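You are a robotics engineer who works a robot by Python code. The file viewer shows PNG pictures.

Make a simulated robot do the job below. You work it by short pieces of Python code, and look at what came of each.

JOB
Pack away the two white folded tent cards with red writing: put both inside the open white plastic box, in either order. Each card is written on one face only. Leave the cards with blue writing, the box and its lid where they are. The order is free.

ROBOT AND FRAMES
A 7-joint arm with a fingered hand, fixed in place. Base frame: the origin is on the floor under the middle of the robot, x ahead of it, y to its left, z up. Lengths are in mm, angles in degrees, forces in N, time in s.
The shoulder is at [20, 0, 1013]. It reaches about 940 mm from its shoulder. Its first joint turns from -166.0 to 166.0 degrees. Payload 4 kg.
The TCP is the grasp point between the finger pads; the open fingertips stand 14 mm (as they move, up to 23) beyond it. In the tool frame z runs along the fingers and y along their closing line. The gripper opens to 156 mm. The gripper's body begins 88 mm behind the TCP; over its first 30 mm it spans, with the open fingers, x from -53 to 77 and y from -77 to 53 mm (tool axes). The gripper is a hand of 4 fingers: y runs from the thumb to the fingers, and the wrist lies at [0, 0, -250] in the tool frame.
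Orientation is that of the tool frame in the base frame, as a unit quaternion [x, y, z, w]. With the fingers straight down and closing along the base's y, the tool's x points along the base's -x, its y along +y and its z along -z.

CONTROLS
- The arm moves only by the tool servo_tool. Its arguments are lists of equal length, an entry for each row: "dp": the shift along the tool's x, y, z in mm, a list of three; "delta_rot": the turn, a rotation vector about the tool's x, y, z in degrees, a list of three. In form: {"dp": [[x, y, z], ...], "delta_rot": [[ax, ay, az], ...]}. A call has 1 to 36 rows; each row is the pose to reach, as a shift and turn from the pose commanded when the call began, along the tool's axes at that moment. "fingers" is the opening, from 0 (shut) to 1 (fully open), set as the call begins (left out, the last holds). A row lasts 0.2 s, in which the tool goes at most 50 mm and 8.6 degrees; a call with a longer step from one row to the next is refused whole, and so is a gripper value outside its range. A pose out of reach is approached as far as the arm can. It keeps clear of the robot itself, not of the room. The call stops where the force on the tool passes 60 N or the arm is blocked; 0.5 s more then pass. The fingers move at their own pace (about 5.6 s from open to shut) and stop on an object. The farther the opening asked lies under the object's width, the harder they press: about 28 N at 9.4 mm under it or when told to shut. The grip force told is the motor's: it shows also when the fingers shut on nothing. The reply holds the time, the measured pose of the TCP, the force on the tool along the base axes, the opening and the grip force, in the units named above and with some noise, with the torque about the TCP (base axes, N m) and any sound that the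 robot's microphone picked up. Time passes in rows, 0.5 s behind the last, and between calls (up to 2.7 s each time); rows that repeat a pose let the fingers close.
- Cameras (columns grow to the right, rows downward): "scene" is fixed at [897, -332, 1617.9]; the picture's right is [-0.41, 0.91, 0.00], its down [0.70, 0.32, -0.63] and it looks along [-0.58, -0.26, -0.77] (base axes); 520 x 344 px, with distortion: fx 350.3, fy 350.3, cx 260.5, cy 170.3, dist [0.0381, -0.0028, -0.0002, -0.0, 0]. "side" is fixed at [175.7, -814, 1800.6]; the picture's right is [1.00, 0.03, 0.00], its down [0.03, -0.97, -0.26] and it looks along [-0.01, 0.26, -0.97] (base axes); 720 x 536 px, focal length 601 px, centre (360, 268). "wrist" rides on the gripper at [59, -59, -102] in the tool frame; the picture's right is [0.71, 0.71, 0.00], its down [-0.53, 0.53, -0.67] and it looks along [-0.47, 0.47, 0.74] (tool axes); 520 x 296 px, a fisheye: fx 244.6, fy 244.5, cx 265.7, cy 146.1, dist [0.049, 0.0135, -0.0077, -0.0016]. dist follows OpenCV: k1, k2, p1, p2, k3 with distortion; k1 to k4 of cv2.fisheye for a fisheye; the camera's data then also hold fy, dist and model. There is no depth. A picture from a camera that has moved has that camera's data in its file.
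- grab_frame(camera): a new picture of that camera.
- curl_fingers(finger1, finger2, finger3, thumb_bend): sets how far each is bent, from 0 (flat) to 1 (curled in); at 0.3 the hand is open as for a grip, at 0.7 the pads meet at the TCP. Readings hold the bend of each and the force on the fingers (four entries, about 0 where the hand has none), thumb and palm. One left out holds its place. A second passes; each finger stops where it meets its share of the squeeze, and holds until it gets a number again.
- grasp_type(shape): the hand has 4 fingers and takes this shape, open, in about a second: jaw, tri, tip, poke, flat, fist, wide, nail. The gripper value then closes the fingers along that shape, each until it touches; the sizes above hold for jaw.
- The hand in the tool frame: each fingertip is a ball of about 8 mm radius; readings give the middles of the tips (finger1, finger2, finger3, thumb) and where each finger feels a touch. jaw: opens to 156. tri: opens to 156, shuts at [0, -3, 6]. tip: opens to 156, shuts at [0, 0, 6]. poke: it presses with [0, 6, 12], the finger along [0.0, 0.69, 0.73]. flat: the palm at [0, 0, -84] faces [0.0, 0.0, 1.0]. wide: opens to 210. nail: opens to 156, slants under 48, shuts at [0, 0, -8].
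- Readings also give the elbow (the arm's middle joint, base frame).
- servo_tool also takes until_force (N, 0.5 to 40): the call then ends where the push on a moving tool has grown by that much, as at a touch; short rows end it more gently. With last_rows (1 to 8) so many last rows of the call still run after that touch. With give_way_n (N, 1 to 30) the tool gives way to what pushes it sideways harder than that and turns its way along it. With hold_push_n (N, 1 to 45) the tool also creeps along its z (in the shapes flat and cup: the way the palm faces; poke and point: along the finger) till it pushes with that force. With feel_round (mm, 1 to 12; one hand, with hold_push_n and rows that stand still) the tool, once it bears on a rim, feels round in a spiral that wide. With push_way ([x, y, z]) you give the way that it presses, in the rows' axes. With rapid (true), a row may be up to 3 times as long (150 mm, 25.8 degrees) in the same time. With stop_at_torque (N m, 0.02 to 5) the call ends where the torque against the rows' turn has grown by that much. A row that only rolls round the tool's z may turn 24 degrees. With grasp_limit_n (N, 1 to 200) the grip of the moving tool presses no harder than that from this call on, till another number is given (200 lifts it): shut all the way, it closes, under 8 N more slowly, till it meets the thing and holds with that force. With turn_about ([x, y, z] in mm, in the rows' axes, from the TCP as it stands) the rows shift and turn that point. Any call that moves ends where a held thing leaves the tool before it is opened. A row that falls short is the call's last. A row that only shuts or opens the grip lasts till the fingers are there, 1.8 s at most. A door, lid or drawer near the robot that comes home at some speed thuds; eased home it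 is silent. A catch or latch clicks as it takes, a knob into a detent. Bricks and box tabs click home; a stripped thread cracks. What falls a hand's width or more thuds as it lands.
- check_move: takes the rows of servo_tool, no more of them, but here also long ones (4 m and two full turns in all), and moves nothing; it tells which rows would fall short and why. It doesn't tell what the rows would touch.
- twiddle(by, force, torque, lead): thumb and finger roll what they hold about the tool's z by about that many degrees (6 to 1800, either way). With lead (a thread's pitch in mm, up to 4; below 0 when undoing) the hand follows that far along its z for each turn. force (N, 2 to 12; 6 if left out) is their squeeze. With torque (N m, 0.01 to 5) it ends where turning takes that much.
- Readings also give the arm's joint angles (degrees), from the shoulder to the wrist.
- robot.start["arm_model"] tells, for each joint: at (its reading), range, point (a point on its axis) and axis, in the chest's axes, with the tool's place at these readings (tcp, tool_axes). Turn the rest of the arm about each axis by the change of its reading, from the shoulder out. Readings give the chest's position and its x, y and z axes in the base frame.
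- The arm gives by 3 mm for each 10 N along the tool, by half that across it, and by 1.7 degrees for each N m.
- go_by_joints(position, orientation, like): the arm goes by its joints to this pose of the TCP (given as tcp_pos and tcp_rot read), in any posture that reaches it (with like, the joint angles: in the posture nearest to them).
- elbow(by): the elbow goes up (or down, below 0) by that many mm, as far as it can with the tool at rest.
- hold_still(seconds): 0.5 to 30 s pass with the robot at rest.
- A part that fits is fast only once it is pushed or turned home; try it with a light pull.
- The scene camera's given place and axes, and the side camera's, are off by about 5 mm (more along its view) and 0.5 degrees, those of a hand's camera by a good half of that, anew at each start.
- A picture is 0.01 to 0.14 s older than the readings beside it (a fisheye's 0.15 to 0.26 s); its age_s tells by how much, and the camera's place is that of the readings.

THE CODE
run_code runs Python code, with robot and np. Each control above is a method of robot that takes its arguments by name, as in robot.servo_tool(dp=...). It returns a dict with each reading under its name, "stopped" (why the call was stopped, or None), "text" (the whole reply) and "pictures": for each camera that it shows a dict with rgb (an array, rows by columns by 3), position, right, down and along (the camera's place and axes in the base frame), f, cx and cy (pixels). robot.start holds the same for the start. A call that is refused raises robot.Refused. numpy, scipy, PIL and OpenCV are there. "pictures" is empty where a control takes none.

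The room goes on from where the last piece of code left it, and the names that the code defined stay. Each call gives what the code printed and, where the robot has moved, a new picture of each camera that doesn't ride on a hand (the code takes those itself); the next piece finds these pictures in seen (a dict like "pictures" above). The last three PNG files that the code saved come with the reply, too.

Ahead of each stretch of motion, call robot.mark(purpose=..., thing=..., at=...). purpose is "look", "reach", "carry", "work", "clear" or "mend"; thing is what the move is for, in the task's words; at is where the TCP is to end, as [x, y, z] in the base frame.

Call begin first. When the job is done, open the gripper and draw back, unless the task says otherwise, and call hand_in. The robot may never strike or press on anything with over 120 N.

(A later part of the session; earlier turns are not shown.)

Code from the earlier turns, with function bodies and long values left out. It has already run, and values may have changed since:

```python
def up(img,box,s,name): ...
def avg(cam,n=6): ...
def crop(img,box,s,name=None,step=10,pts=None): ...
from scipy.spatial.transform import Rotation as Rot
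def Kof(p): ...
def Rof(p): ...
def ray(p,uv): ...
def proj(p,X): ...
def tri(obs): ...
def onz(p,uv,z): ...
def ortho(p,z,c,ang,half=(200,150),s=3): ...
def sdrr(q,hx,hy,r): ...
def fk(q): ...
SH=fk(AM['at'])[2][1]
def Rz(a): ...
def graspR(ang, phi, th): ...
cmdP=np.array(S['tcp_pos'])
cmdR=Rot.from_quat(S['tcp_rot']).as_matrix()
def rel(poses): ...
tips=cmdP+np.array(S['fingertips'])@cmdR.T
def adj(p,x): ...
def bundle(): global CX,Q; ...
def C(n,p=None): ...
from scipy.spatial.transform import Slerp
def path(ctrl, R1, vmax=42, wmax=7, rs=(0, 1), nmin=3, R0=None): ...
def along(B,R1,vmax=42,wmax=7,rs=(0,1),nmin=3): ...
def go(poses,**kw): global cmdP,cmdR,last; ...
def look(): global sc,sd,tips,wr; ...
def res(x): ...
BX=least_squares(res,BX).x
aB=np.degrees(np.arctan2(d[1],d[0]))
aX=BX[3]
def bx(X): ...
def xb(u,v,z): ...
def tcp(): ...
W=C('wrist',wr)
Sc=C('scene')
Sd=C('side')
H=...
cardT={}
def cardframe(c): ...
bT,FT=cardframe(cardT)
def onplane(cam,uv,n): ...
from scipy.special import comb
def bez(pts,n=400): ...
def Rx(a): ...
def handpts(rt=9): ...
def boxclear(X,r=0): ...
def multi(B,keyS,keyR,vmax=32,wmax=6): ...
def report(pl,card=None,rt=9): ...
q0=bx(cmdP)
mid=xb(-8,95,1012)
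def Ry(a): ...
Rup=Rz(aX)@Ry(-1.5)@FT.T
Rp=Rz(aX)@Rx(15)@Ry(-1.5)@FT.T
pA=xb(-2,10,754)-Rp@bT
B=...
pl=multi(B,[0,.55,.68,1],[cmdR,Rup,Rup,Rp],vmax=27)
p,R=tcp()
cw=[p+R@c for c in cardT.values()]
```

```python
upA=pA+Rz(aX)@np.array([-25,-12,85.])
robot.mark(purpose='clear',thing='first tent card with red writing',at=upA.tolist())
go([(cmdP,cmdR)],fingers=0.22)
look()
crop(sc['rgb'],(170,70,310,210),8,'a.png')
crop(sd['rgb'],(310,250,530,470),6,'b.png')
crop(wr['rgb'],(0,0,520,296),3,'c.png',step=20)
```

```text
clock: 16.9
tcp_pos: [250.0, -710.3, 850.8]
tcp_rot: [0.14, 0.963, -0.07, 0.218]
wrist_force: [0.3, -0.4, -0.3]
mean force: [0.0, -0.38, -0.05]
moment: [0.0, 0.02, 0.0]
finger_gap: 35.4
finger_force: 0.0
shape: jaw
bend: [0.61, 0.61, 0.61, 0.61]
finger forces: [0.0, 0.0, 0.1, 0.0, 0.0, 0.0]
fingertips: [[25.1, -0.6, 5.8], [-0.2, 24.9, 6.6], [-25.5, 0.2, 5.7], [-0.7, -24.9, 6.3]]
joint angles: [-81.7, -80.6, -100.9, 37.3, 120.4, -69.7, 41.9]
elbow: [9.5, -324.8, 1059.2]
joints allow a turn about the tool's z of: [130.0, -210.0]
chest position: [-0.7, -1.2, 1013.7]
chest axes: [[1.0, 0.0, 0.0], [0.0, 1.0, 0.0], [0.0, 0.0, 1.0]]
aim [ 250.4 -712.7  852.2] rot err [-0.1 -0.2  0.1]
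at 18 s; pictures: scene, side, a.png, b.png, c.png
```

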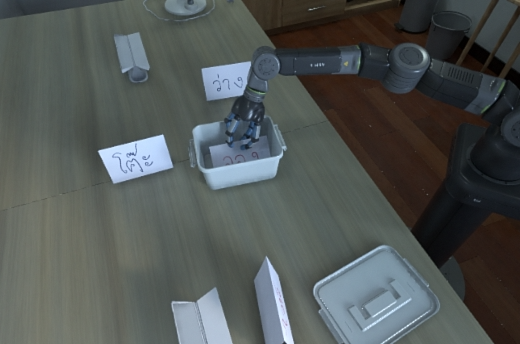

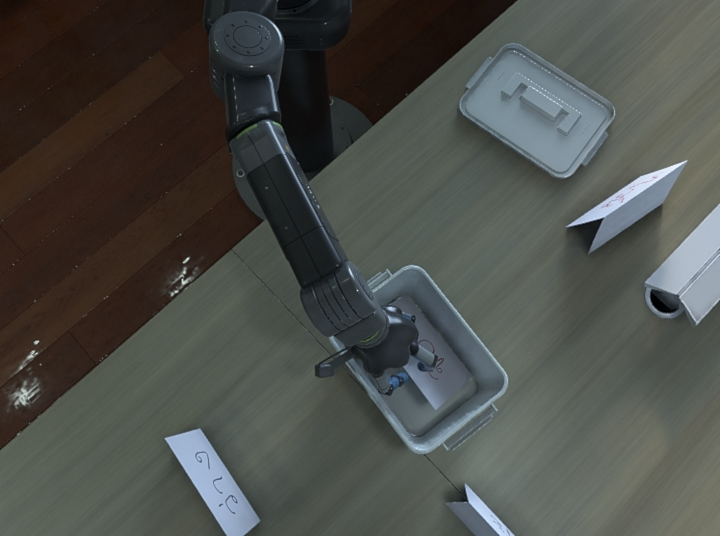

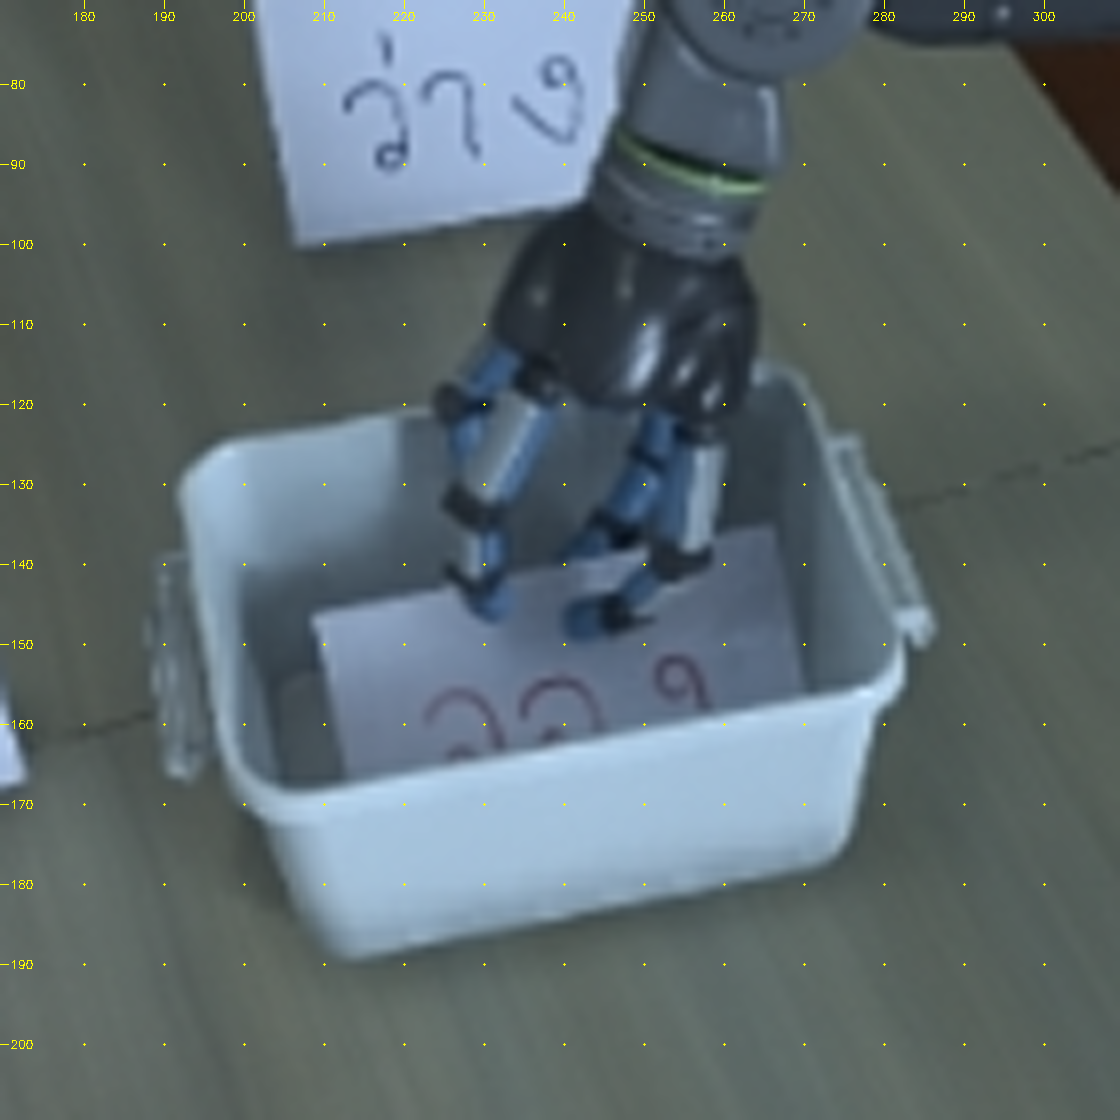

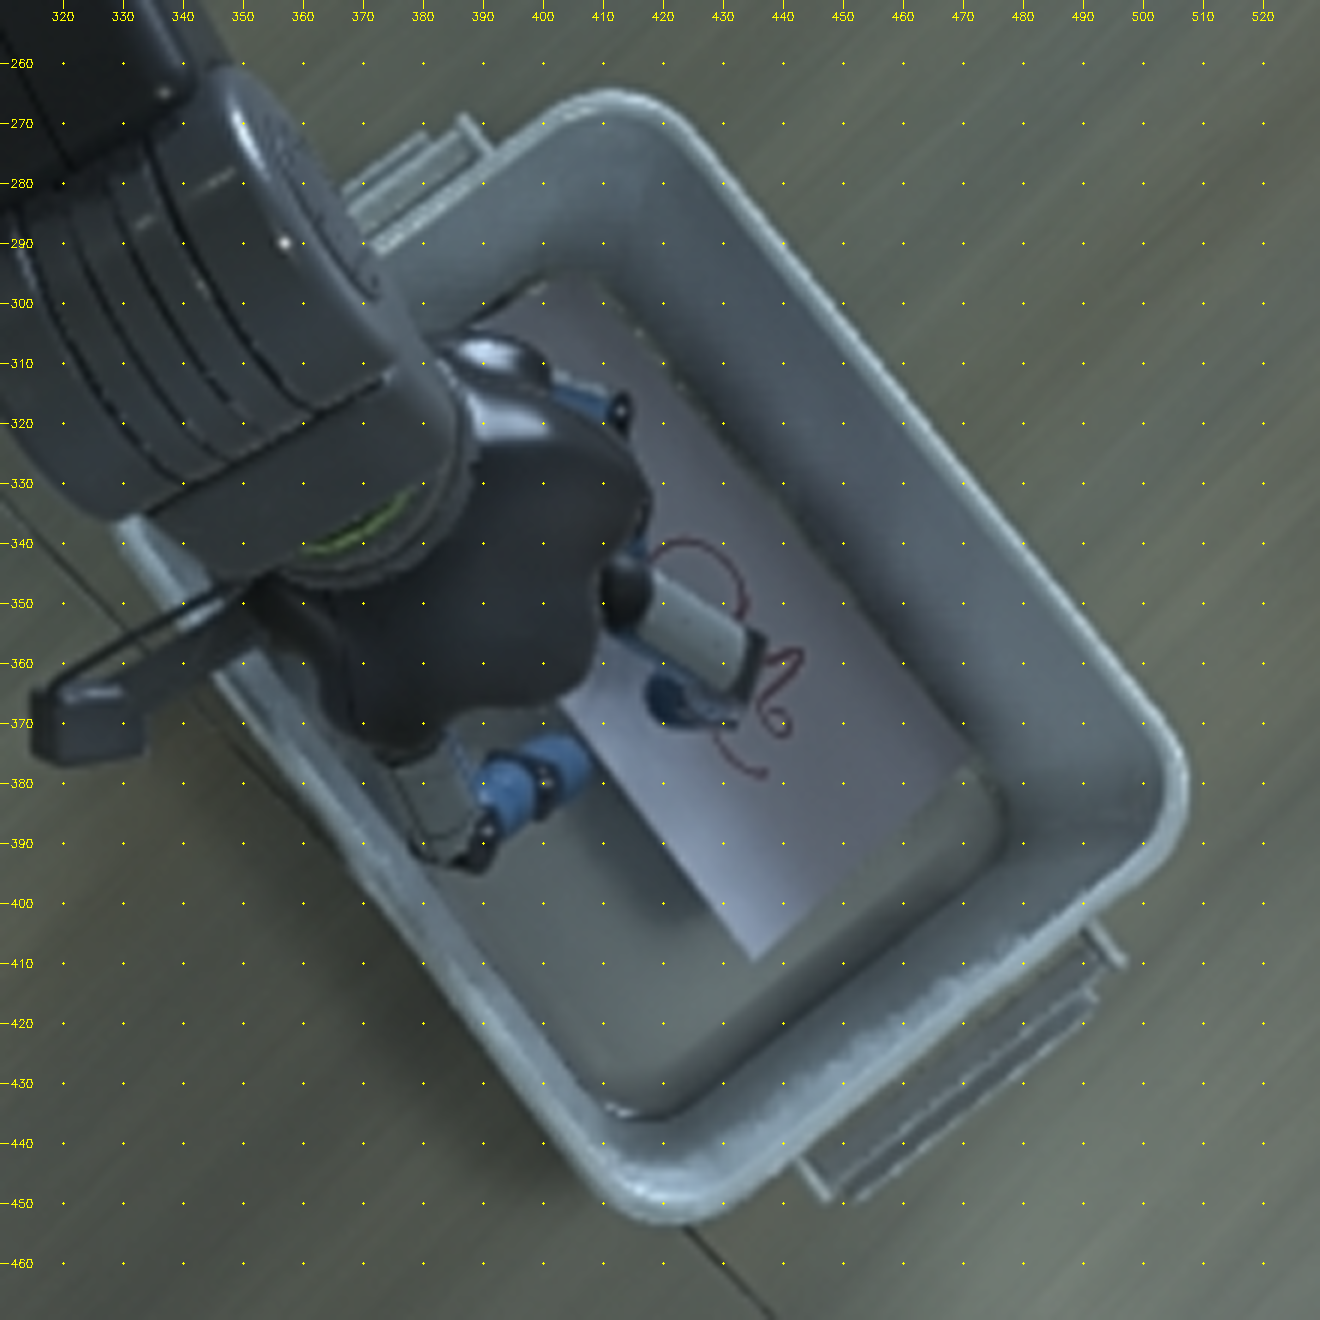

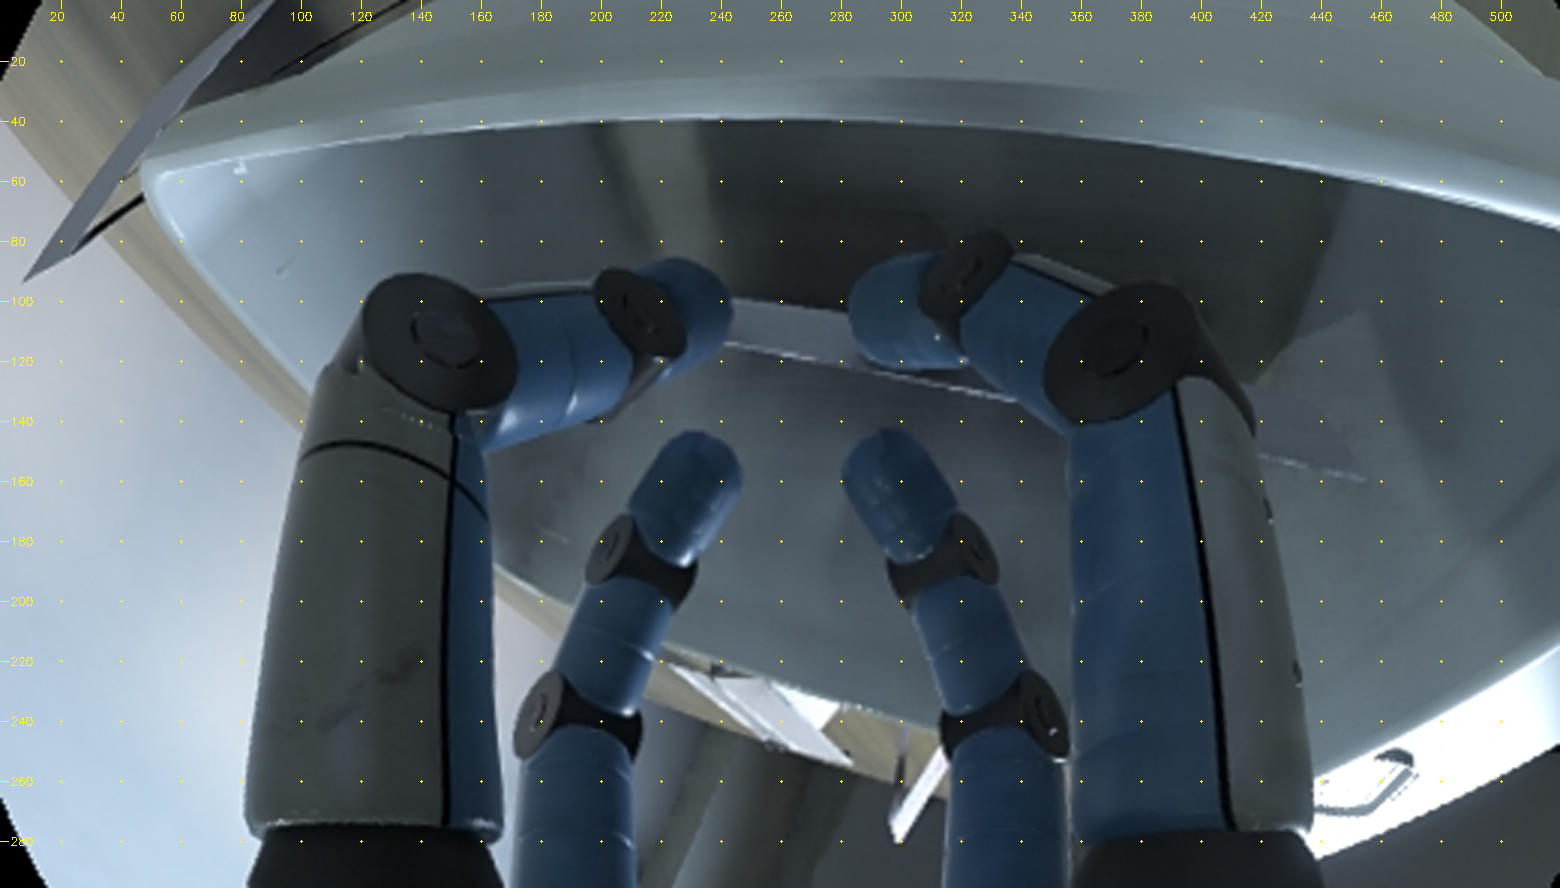

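```python
upA=pA+Rz(aX)@np.array([-25,2,85.])
robot.mark(purpose='clear',thing='first tent card with red writing',at=upA.tolist())
go(path([pA+Rz(aX)@np.array([-12,-6,40.]),upA],Rz(aX+4)@Rx(8)@Ry(-1.5)@FT.T,vmax=30))
RB=graspR(aB-5,25,10);gB=np.array([640.5,-424.,846.]);hB=gB+Rz(aB)@np.array([-36,8,82.])
pl=path([[330,-600,985],hB+[-70,-25,55],hB],RB,rs=(0,.95))
report(pl,rt=47);print(np.linalg.norm(gB-250*RB[:,2]-SH))
t=robot.check_move(**rel(pl+[(gB,RB)]))['text'];print(t)
if t.startswith('every row') and not last['stopped']:
    robot.mark(purpose='reach',thing='second tent card with red writing',at=gB.tolist())
    go(pl,fingers=0.45)
look()
crop(sc['rgb'],(170,90,370,344),5,'a.png',pts=proj(C('scene'),tips))
crop(sd['rgb'],(310,100,720,470),3,'b.png',step=20,pts=proj(C('side'),tips))
crop(wr['rgb'],(0,0,520,296),3,'c.png',step=20,pts=proj(C('wrist',wr),np.r_[np.linspace(Q['B_top1'],Q['B_top2'],13),[Q['B_b1b'],Q['B_b2b']]]))
```

```text
clock: 19.2
tcp_pos: [236.6, -691.3, 937.9]
tcp_rot: [0.095, 0.973, -0.106, 0.18]
wrist_force: [0.2, 0.6, -0.2]
moment: [0.0, 0.0, -0.02]
finger_gap: 35.5
finger_force: 0.0
shape: jaw
bend: [0.61, 0.61, 0.61, 0.61]
finger forces: [0.0, 0.0, 0.0, 0.0, 0.0, 0.1]
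fingertips: [[25.1, -0.6, 5.8], [-0.2, 24.9, 6.6], [-25.5, 0.2, 5.7], [-0.7, -24.9, 6.3]]
joint angles: [-77.2, -70.3, -101.3, 46.7, 120.7, -73.1, 43.3]
elbow: [-12.6, -310.1, 1114.8]
joints allow a turn about the tool's z of: [130.0, -210.0]
chest position: [-0.7, -1.2, 1013.7]
chest axes: [[1.0, 0.0, 0.0], [0.0, 1.0, 0.0], [0.0, 0.0, 1.0]]
aim [ 236.6 -691.8  937.2] rot err [ 0.  -0.2  0. ]
[-28.7  -3.  940.9] wrist 658 hand 61
[-30.4  18.4 947.3] wrist 651 hand 59
[-32.1  51.  955.2] wrist 641 hand 55
[-32.8  84.1 961.2] wrist 634 hand 61
[-32.8 117.4 965.6] wrist 628 hand 60
[-32.2 150.8 968.8] wrist 624 hand 65
[-31.  184.4 970.6] wrist 623 hand 80
[-29.2 217.9 971.3] wrist 623 hand 103
[-27.  251.4 970.6] wrist 625 hand 126
[-24.2 284.9 968.7] wrist 630 hand 149
[-20.8 318.1 965.1] wrist 636 hand 174
[-16.7 351.  959.7] wrist 645 hand 201
[-11.8 383.3 951.8] wrist 655 hand 230
[ -6.7 409.9 942.1] wrist 666 hand 255
[ -2.6 426.5 933.3] wrist 671 hand 268
[ -0.3 434.1 928. ] wrist 673 hand 274
676.8618807877164
every row is in reach
fingertips at the last pose, as now bent (base frame): [[638.0, -447.0, 836.0], [621.0, -417.0, 830.0], [647.0, -399.0, 845.0], [665.0, -429.0, 851.0]]
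clock: 22.8
tcp_pos: [606.6, -437.9, 929.2]
tcp_rot: [-0.607, 0.761, -0.109, 0.202]
wrist_force: [0.7, 0.5, -1.0]
moment: [-0.04, 0.03, 0.0]
finger_gap: 70.9
finger_force: 0.0
shape: jaw
bend: [0.52, 0.52, 0.52, 0.52]
finger forces: [0.0, 0.1, 0.0, 0.1, 0.0, 0.1]
fingertips: [[42.0, 0.0, 7.0], [0.2, 42.4, 6.6], [-43.0, -0.5, 5.9], [0.3, -43.2, 5.6]]
joint angles: [-114.9, -76.4, -92.2, 39.4, 115.7, -77.3, -12.8]
elbow: [189.1, -271.1, 1086.9]
joints allow a turn about the tool's z of: [190.0, -160.0]
chest position: [-0.7, -1.2, 1013.7]
chest axes: [[1.0, 0.0, 0.0], [0.0, 1.0, 0.0], [0.0, 0.0, 1.0]]
aim [ 606.4 -438.1  928. ] rot err [0.3 0.3 0. ]
at 23 s; pictures: scene, side, a.png, b.png, c.png
```

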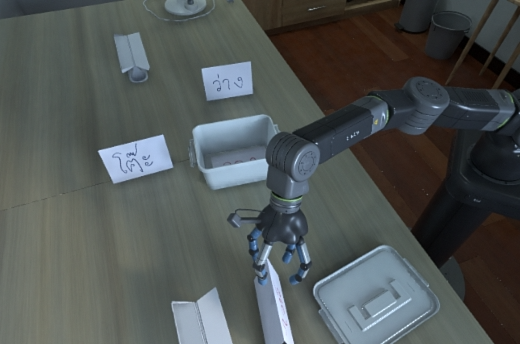

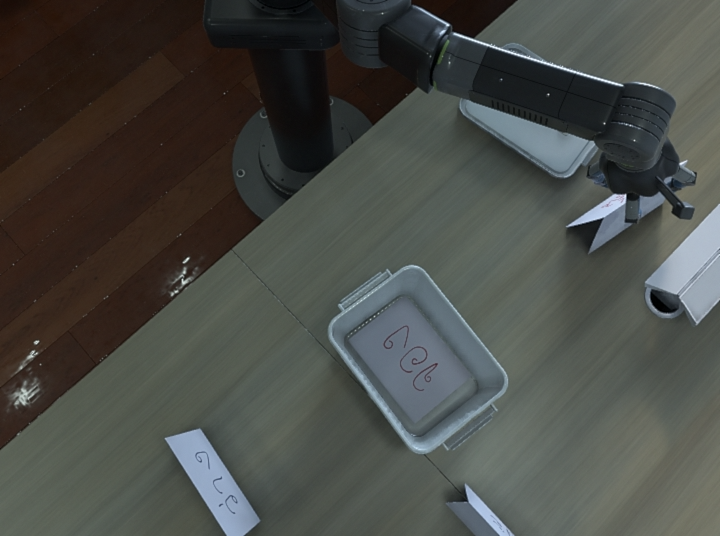

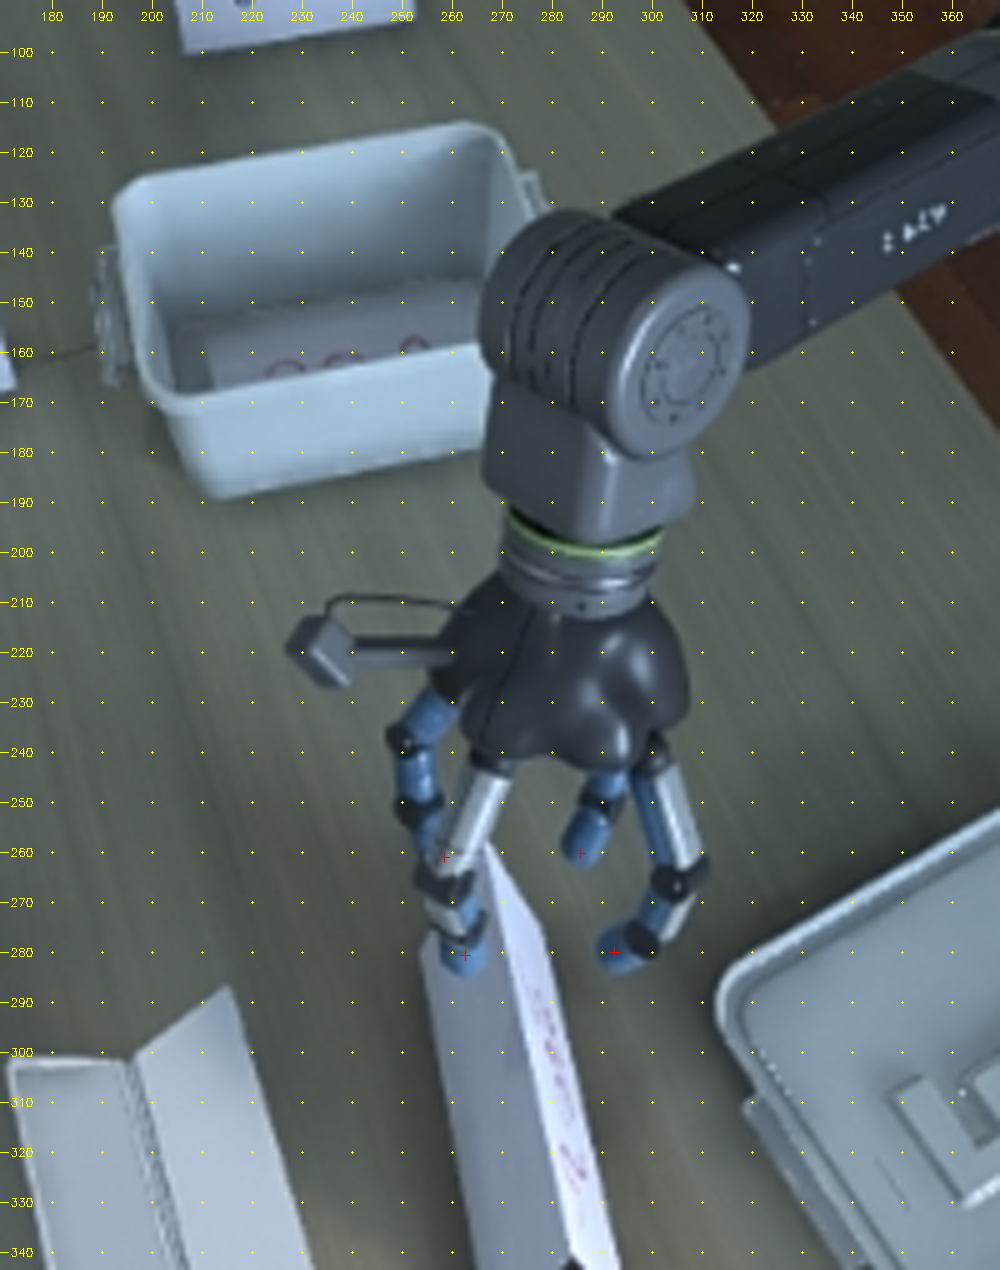

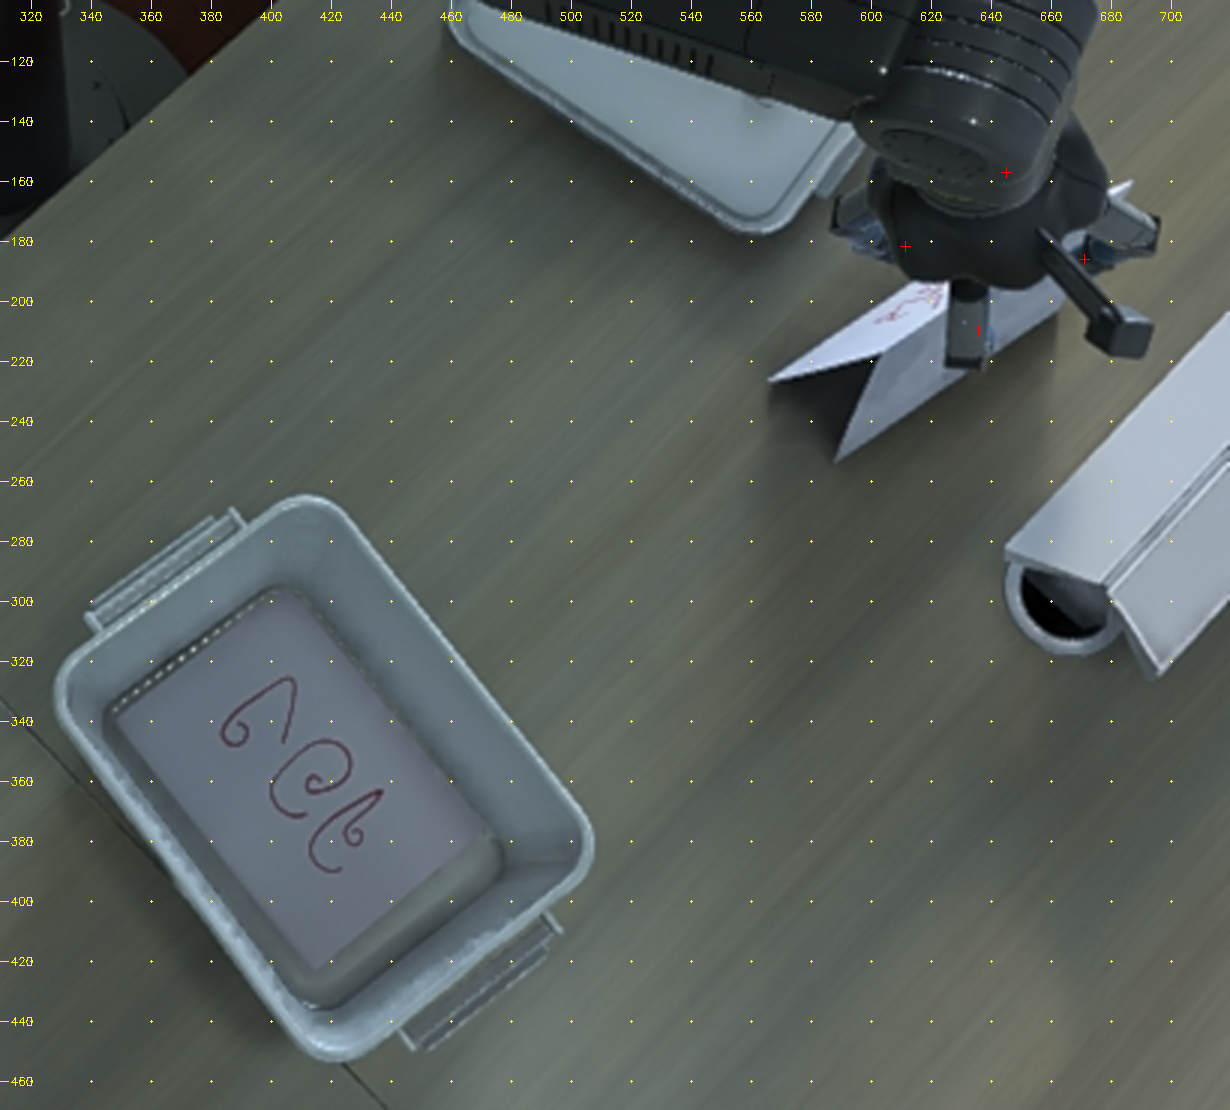

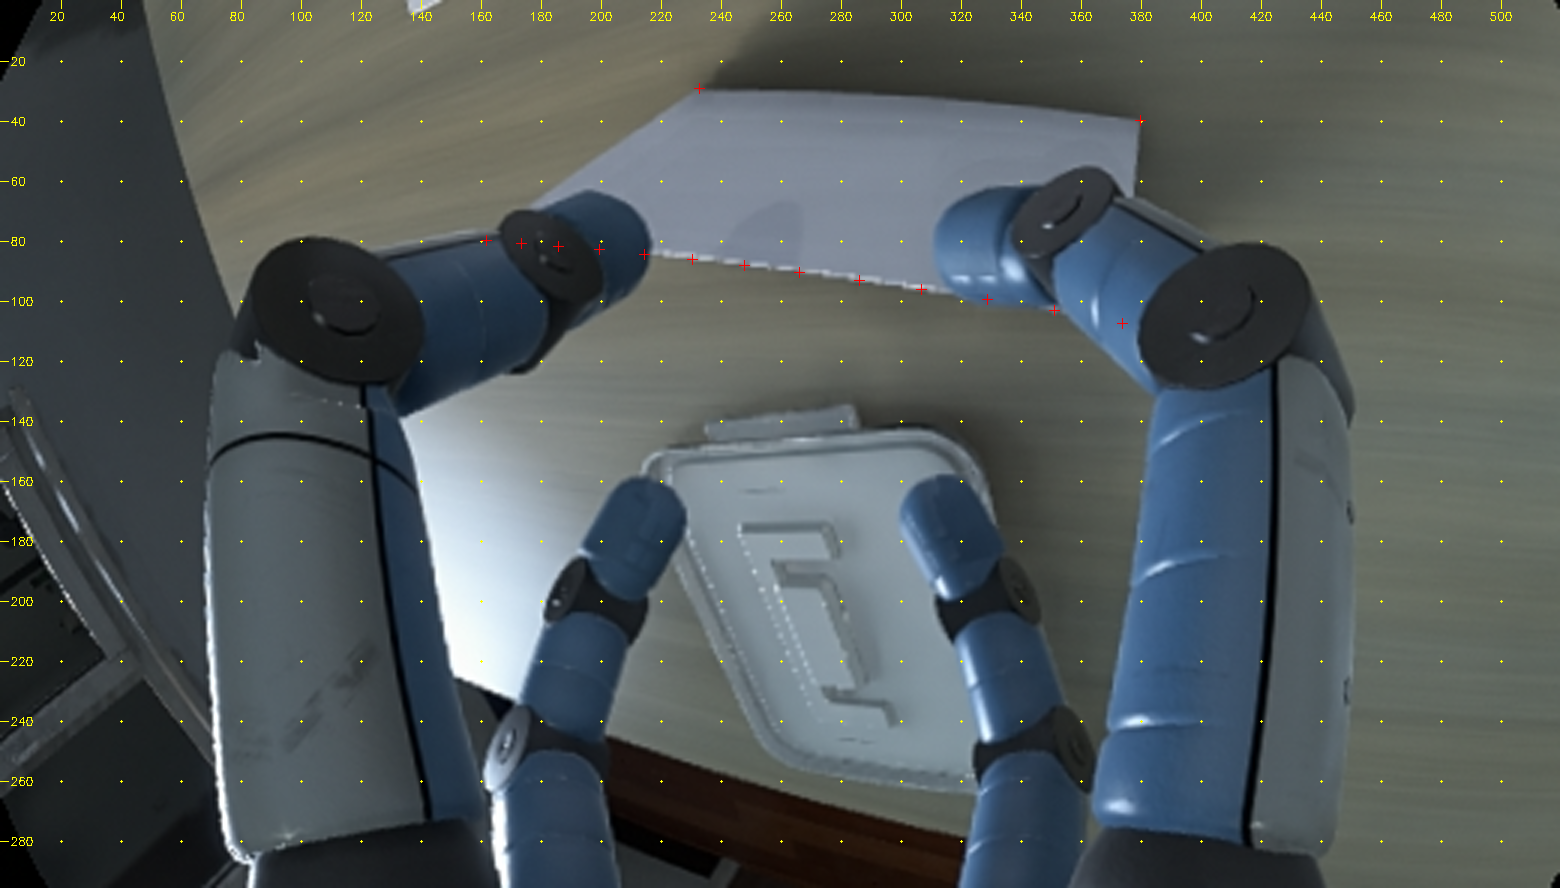

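```python
robot.mark(purpose='reach',thing='second tent card with red writing',at=gB.tolist())
go(path([gB],RB,vmax=24))
if not last['stopped'] and max(last['finger forces'])<0.6:
    go([(gB,RB)],fingers=0.0,grasp_limit_n=5)
look()
crop(sc['rgb'],(210,200,340,344),8,'a.png')
crop(sd['rgb'],(540,110,720,280),6,'b.png')
crop(wr['rgb'],(0,0,520,296),3,'c.png',step=20)
```

```text
clock: 24.7
tcp_pos: [639.6, -424.8, 845.2]
tcp_rot: [-0.606, 0.761, -0.109, 0.202]
wrist_force: [-0.1, 0.5, -0.3]
moment: [0.02, 0.01, 0.03]
finger_gap: 70.9
finger_force: 0.1
shape: jaw
bend: [0.52, 0.52, 0.52, 0.52]
finger forces: [0.1, 0.0, 0.0, 0.1, 0.0, 0.0]
fingertips: [[42.0, 0.0, 7.0], [0.2, 42.4, 6.6], [-43.0, -0.5, 5.9], [0.3, -43.2, 5.6]]
joint angles: [-119.3, -81.1, -100.4, 37.7, 119.0, -68.8, -13.6]
elbow: [209.7, -265.8, 1057.5]
joints allow a turn about the tool's z of: [190.0, -160.0]
chest position: [-0.7, -1.2, 1013.7]
chest axes: [[1.0, 0.0, 0.0], [0.0, 1.0, 0.0], [0.0, 0.0, 1.0]]
aim [ 640.5 -424.   846. ] rot err [ 0.3  0.3 -0.1]
clock: 28.4
tcp_pos: [639.5, -424.9, 845.1]
tcp_rot: [-0.606, 0.761, -0.109, 0.202]
wrist_force: [-0.3, -0.2, 0.1]
mean force: [0.02, -0.15, 0.23]
moment: [-0.02, -0.01, -0.01]
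finger_gap: 0.0
finger_force: 5.1
shape: jaw
bend: [0.65, 0.66, 0.67, 0.7]
finger forces: [0.1, 0.0, 0.0, 0.1, 0.0, 0.1]
fingertips: [[7.7, -1.0, 12.6], [-1.7, 8.3, 11.9], [-11.4, 2.0, 8.3], [-0.5, -8.2, 9.2]]
joint angles: [-119.3, -81.2, -100.4, 37.8, 119.0, -68.8, -13.6]
elbow: [209.8, -264.2, 1056.5]
joints allow a turn about the tool's z of: [190.0, -160.0]
chest position: [-0.7, -1.2, 1013.7]
chest axes: [[1.0, 0.0, 0.0], [0.0, 1.0, 0.0], [0.0, 0.0, 1.0]]
aim [ 640.5 -424.   846. ] rot err [ 0.3  0.3 -0.1]
at 28 s; pictures: scene, side, a.png, b.png, c.png
```

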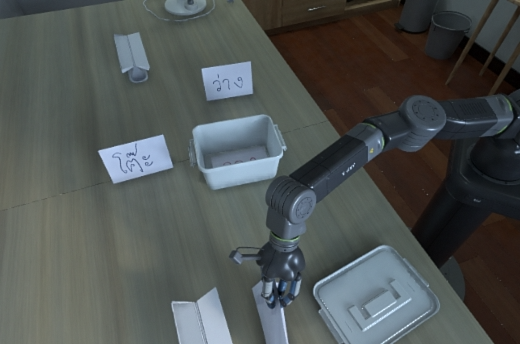

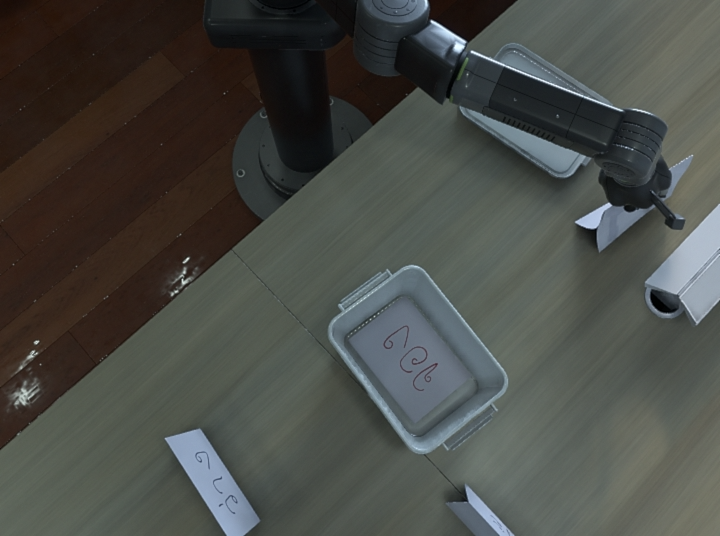

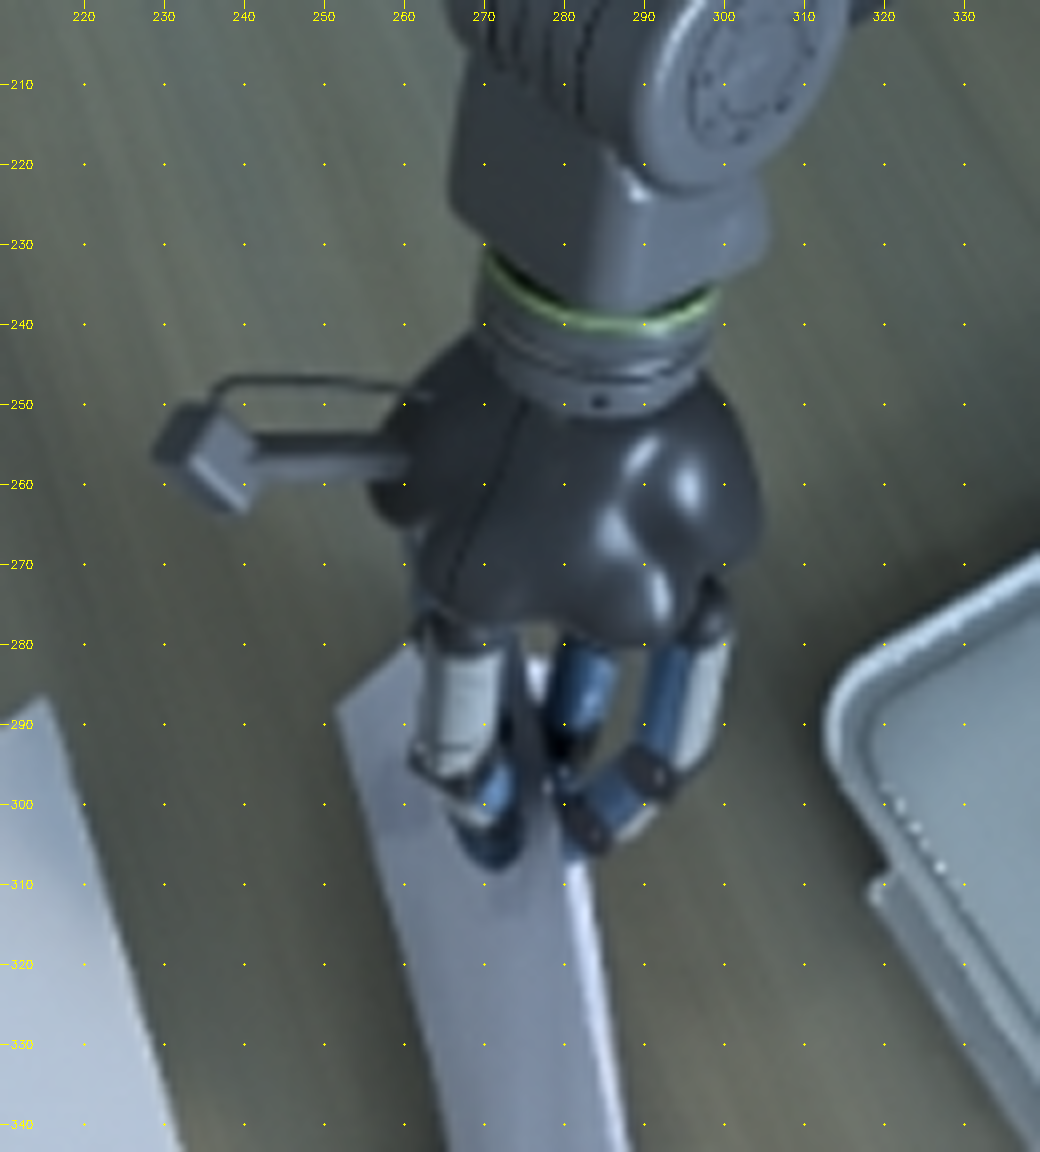

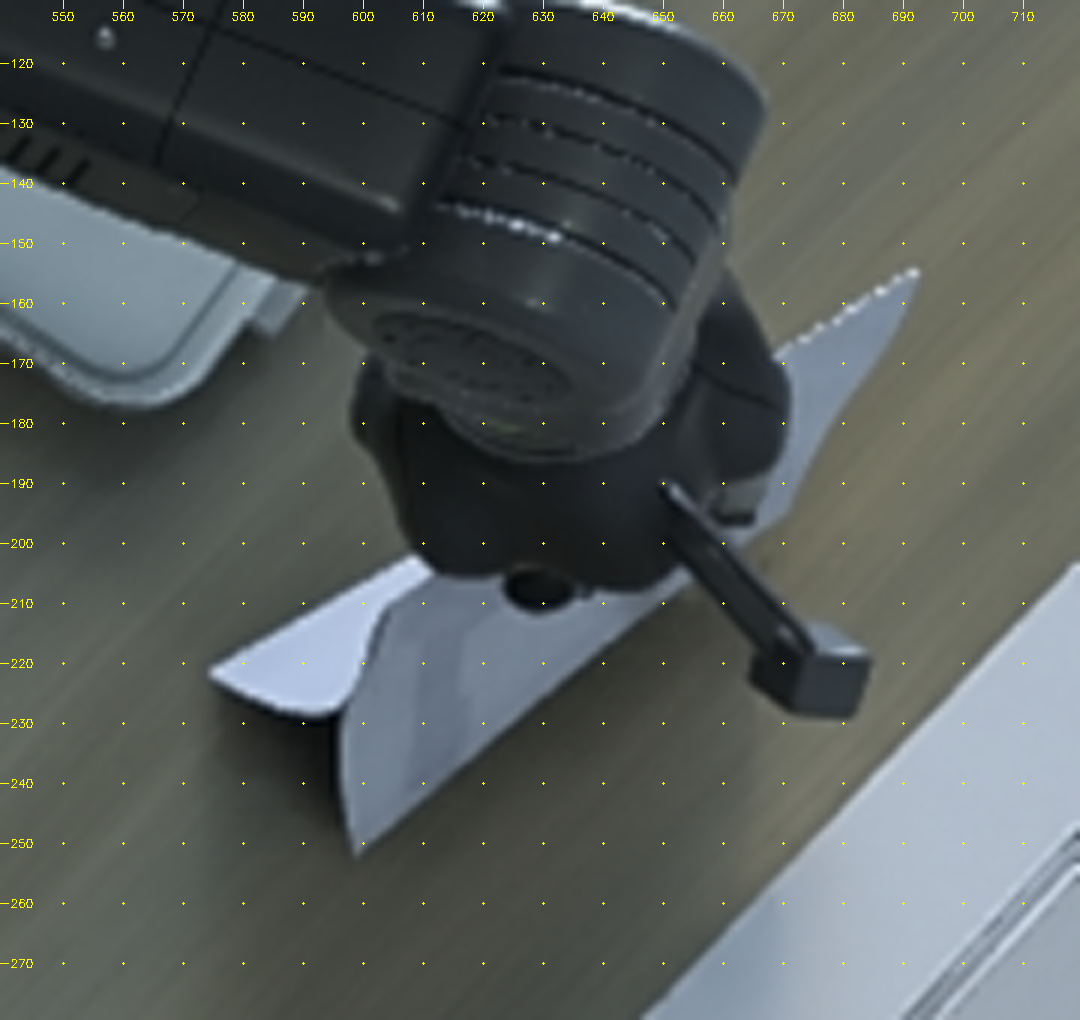

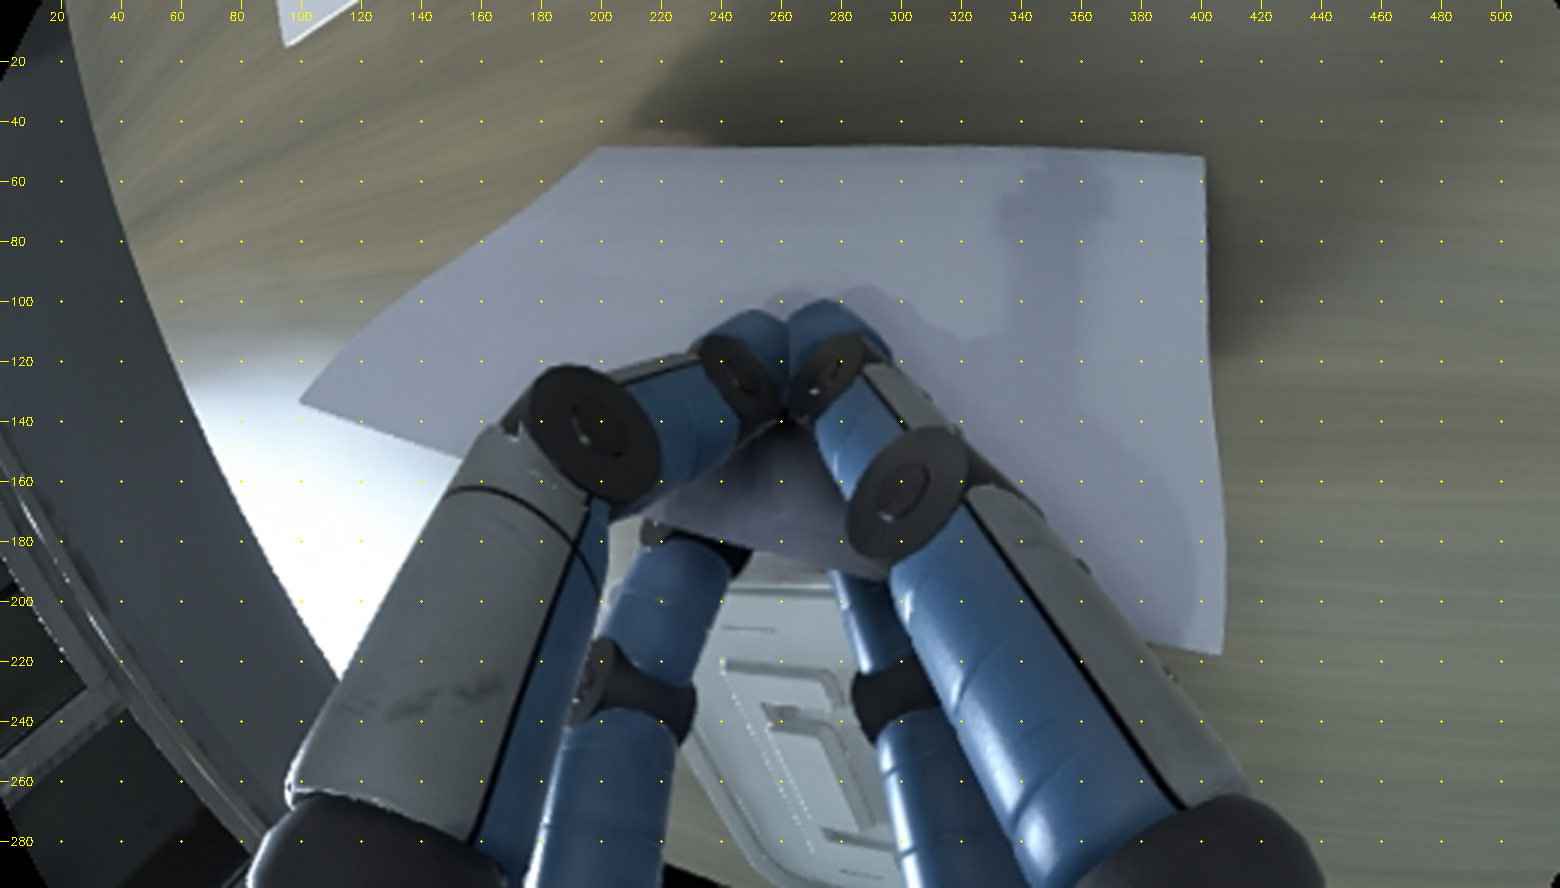

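```python
robot.mark(purpose='carry',thing='second tent card with red writing',at=xb(-8,-10,856).tolist())
mB=xb(-12,205,1005);RmB=graspR(-22,25,2)
pl=multi(bez([cmdP,cmdP+[-12,4,75],xb(-12,400,985),mB]),[0,.12,1],[cmdR,cmdR,RmB],vmax=27,wmax=6.5)
print(len(pl),max(np.linalg.norm(p-250*R[:,2]-SH) for p,R in pl))
t=robot.check_move(**rel(pl))['text'];print(t)
if t.startswith('every row'): go(pl)
look()
crop(sc['rgb'],(180,80,320,240),8,'a.png')
crop(sd['rgb'],(440,160,640,340),7,'b.png')
crop(wr['rgb'],(0,0,520,296),3,'c.png',step=20)
```

```text
16 676.2381501423424
every row is in reach
fingertips at the last pose, as now bent (base frame): [[416.0, -576.0, 992.0], [422.0, -564.0, 992.0], [430.0, -564.0, 1000.0], [424.0, -578.0, 999.0]]
clock: 32.1
tcp_pos: [417.1, -569.3, 1005.3]
tcp_rot: [-0.198, 0.957, -0.132, 0.169]
wrist_force: [-0.3, -0.7, -0.3]
moment: [0.0, 0.02, 0.0]
finger_gap: 0.0
finger_force: 4.7
shape: jaw
bend: [0.65, 0.66, 0.67, 0.7]
finger forces: [0.1, 0.0, 0.0, 0.0, 0.0, 0.1]
fingertips: [[7.7, -1.0, 12.6], [-2.8, 8.3, 11.6], [-11.4, 2.0, 8.3], [-0.5, -8.2, 9.2]]
joint angles: [-88.6, -61.3, -100.0, 56.6, 123.2, -73.4, 31.0]
elbow: [50.2, -290.2, 1162.9]
joints allow a turn about the tool's z of: [150.0, -200.0]
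chest position: [-0.7, -1.2, 1013.7]
chest axes: [[1.0, 0.0, 0.0], [0.0, 1.0, 0.0], [0.0, 0.0, 1.0]]
aim [ 418.5 -569.7 1005. ] rot err [ 0.2  0.3 -0.1]
at 32 s; pictures: scene, side, a.png, b.png, c.png
```

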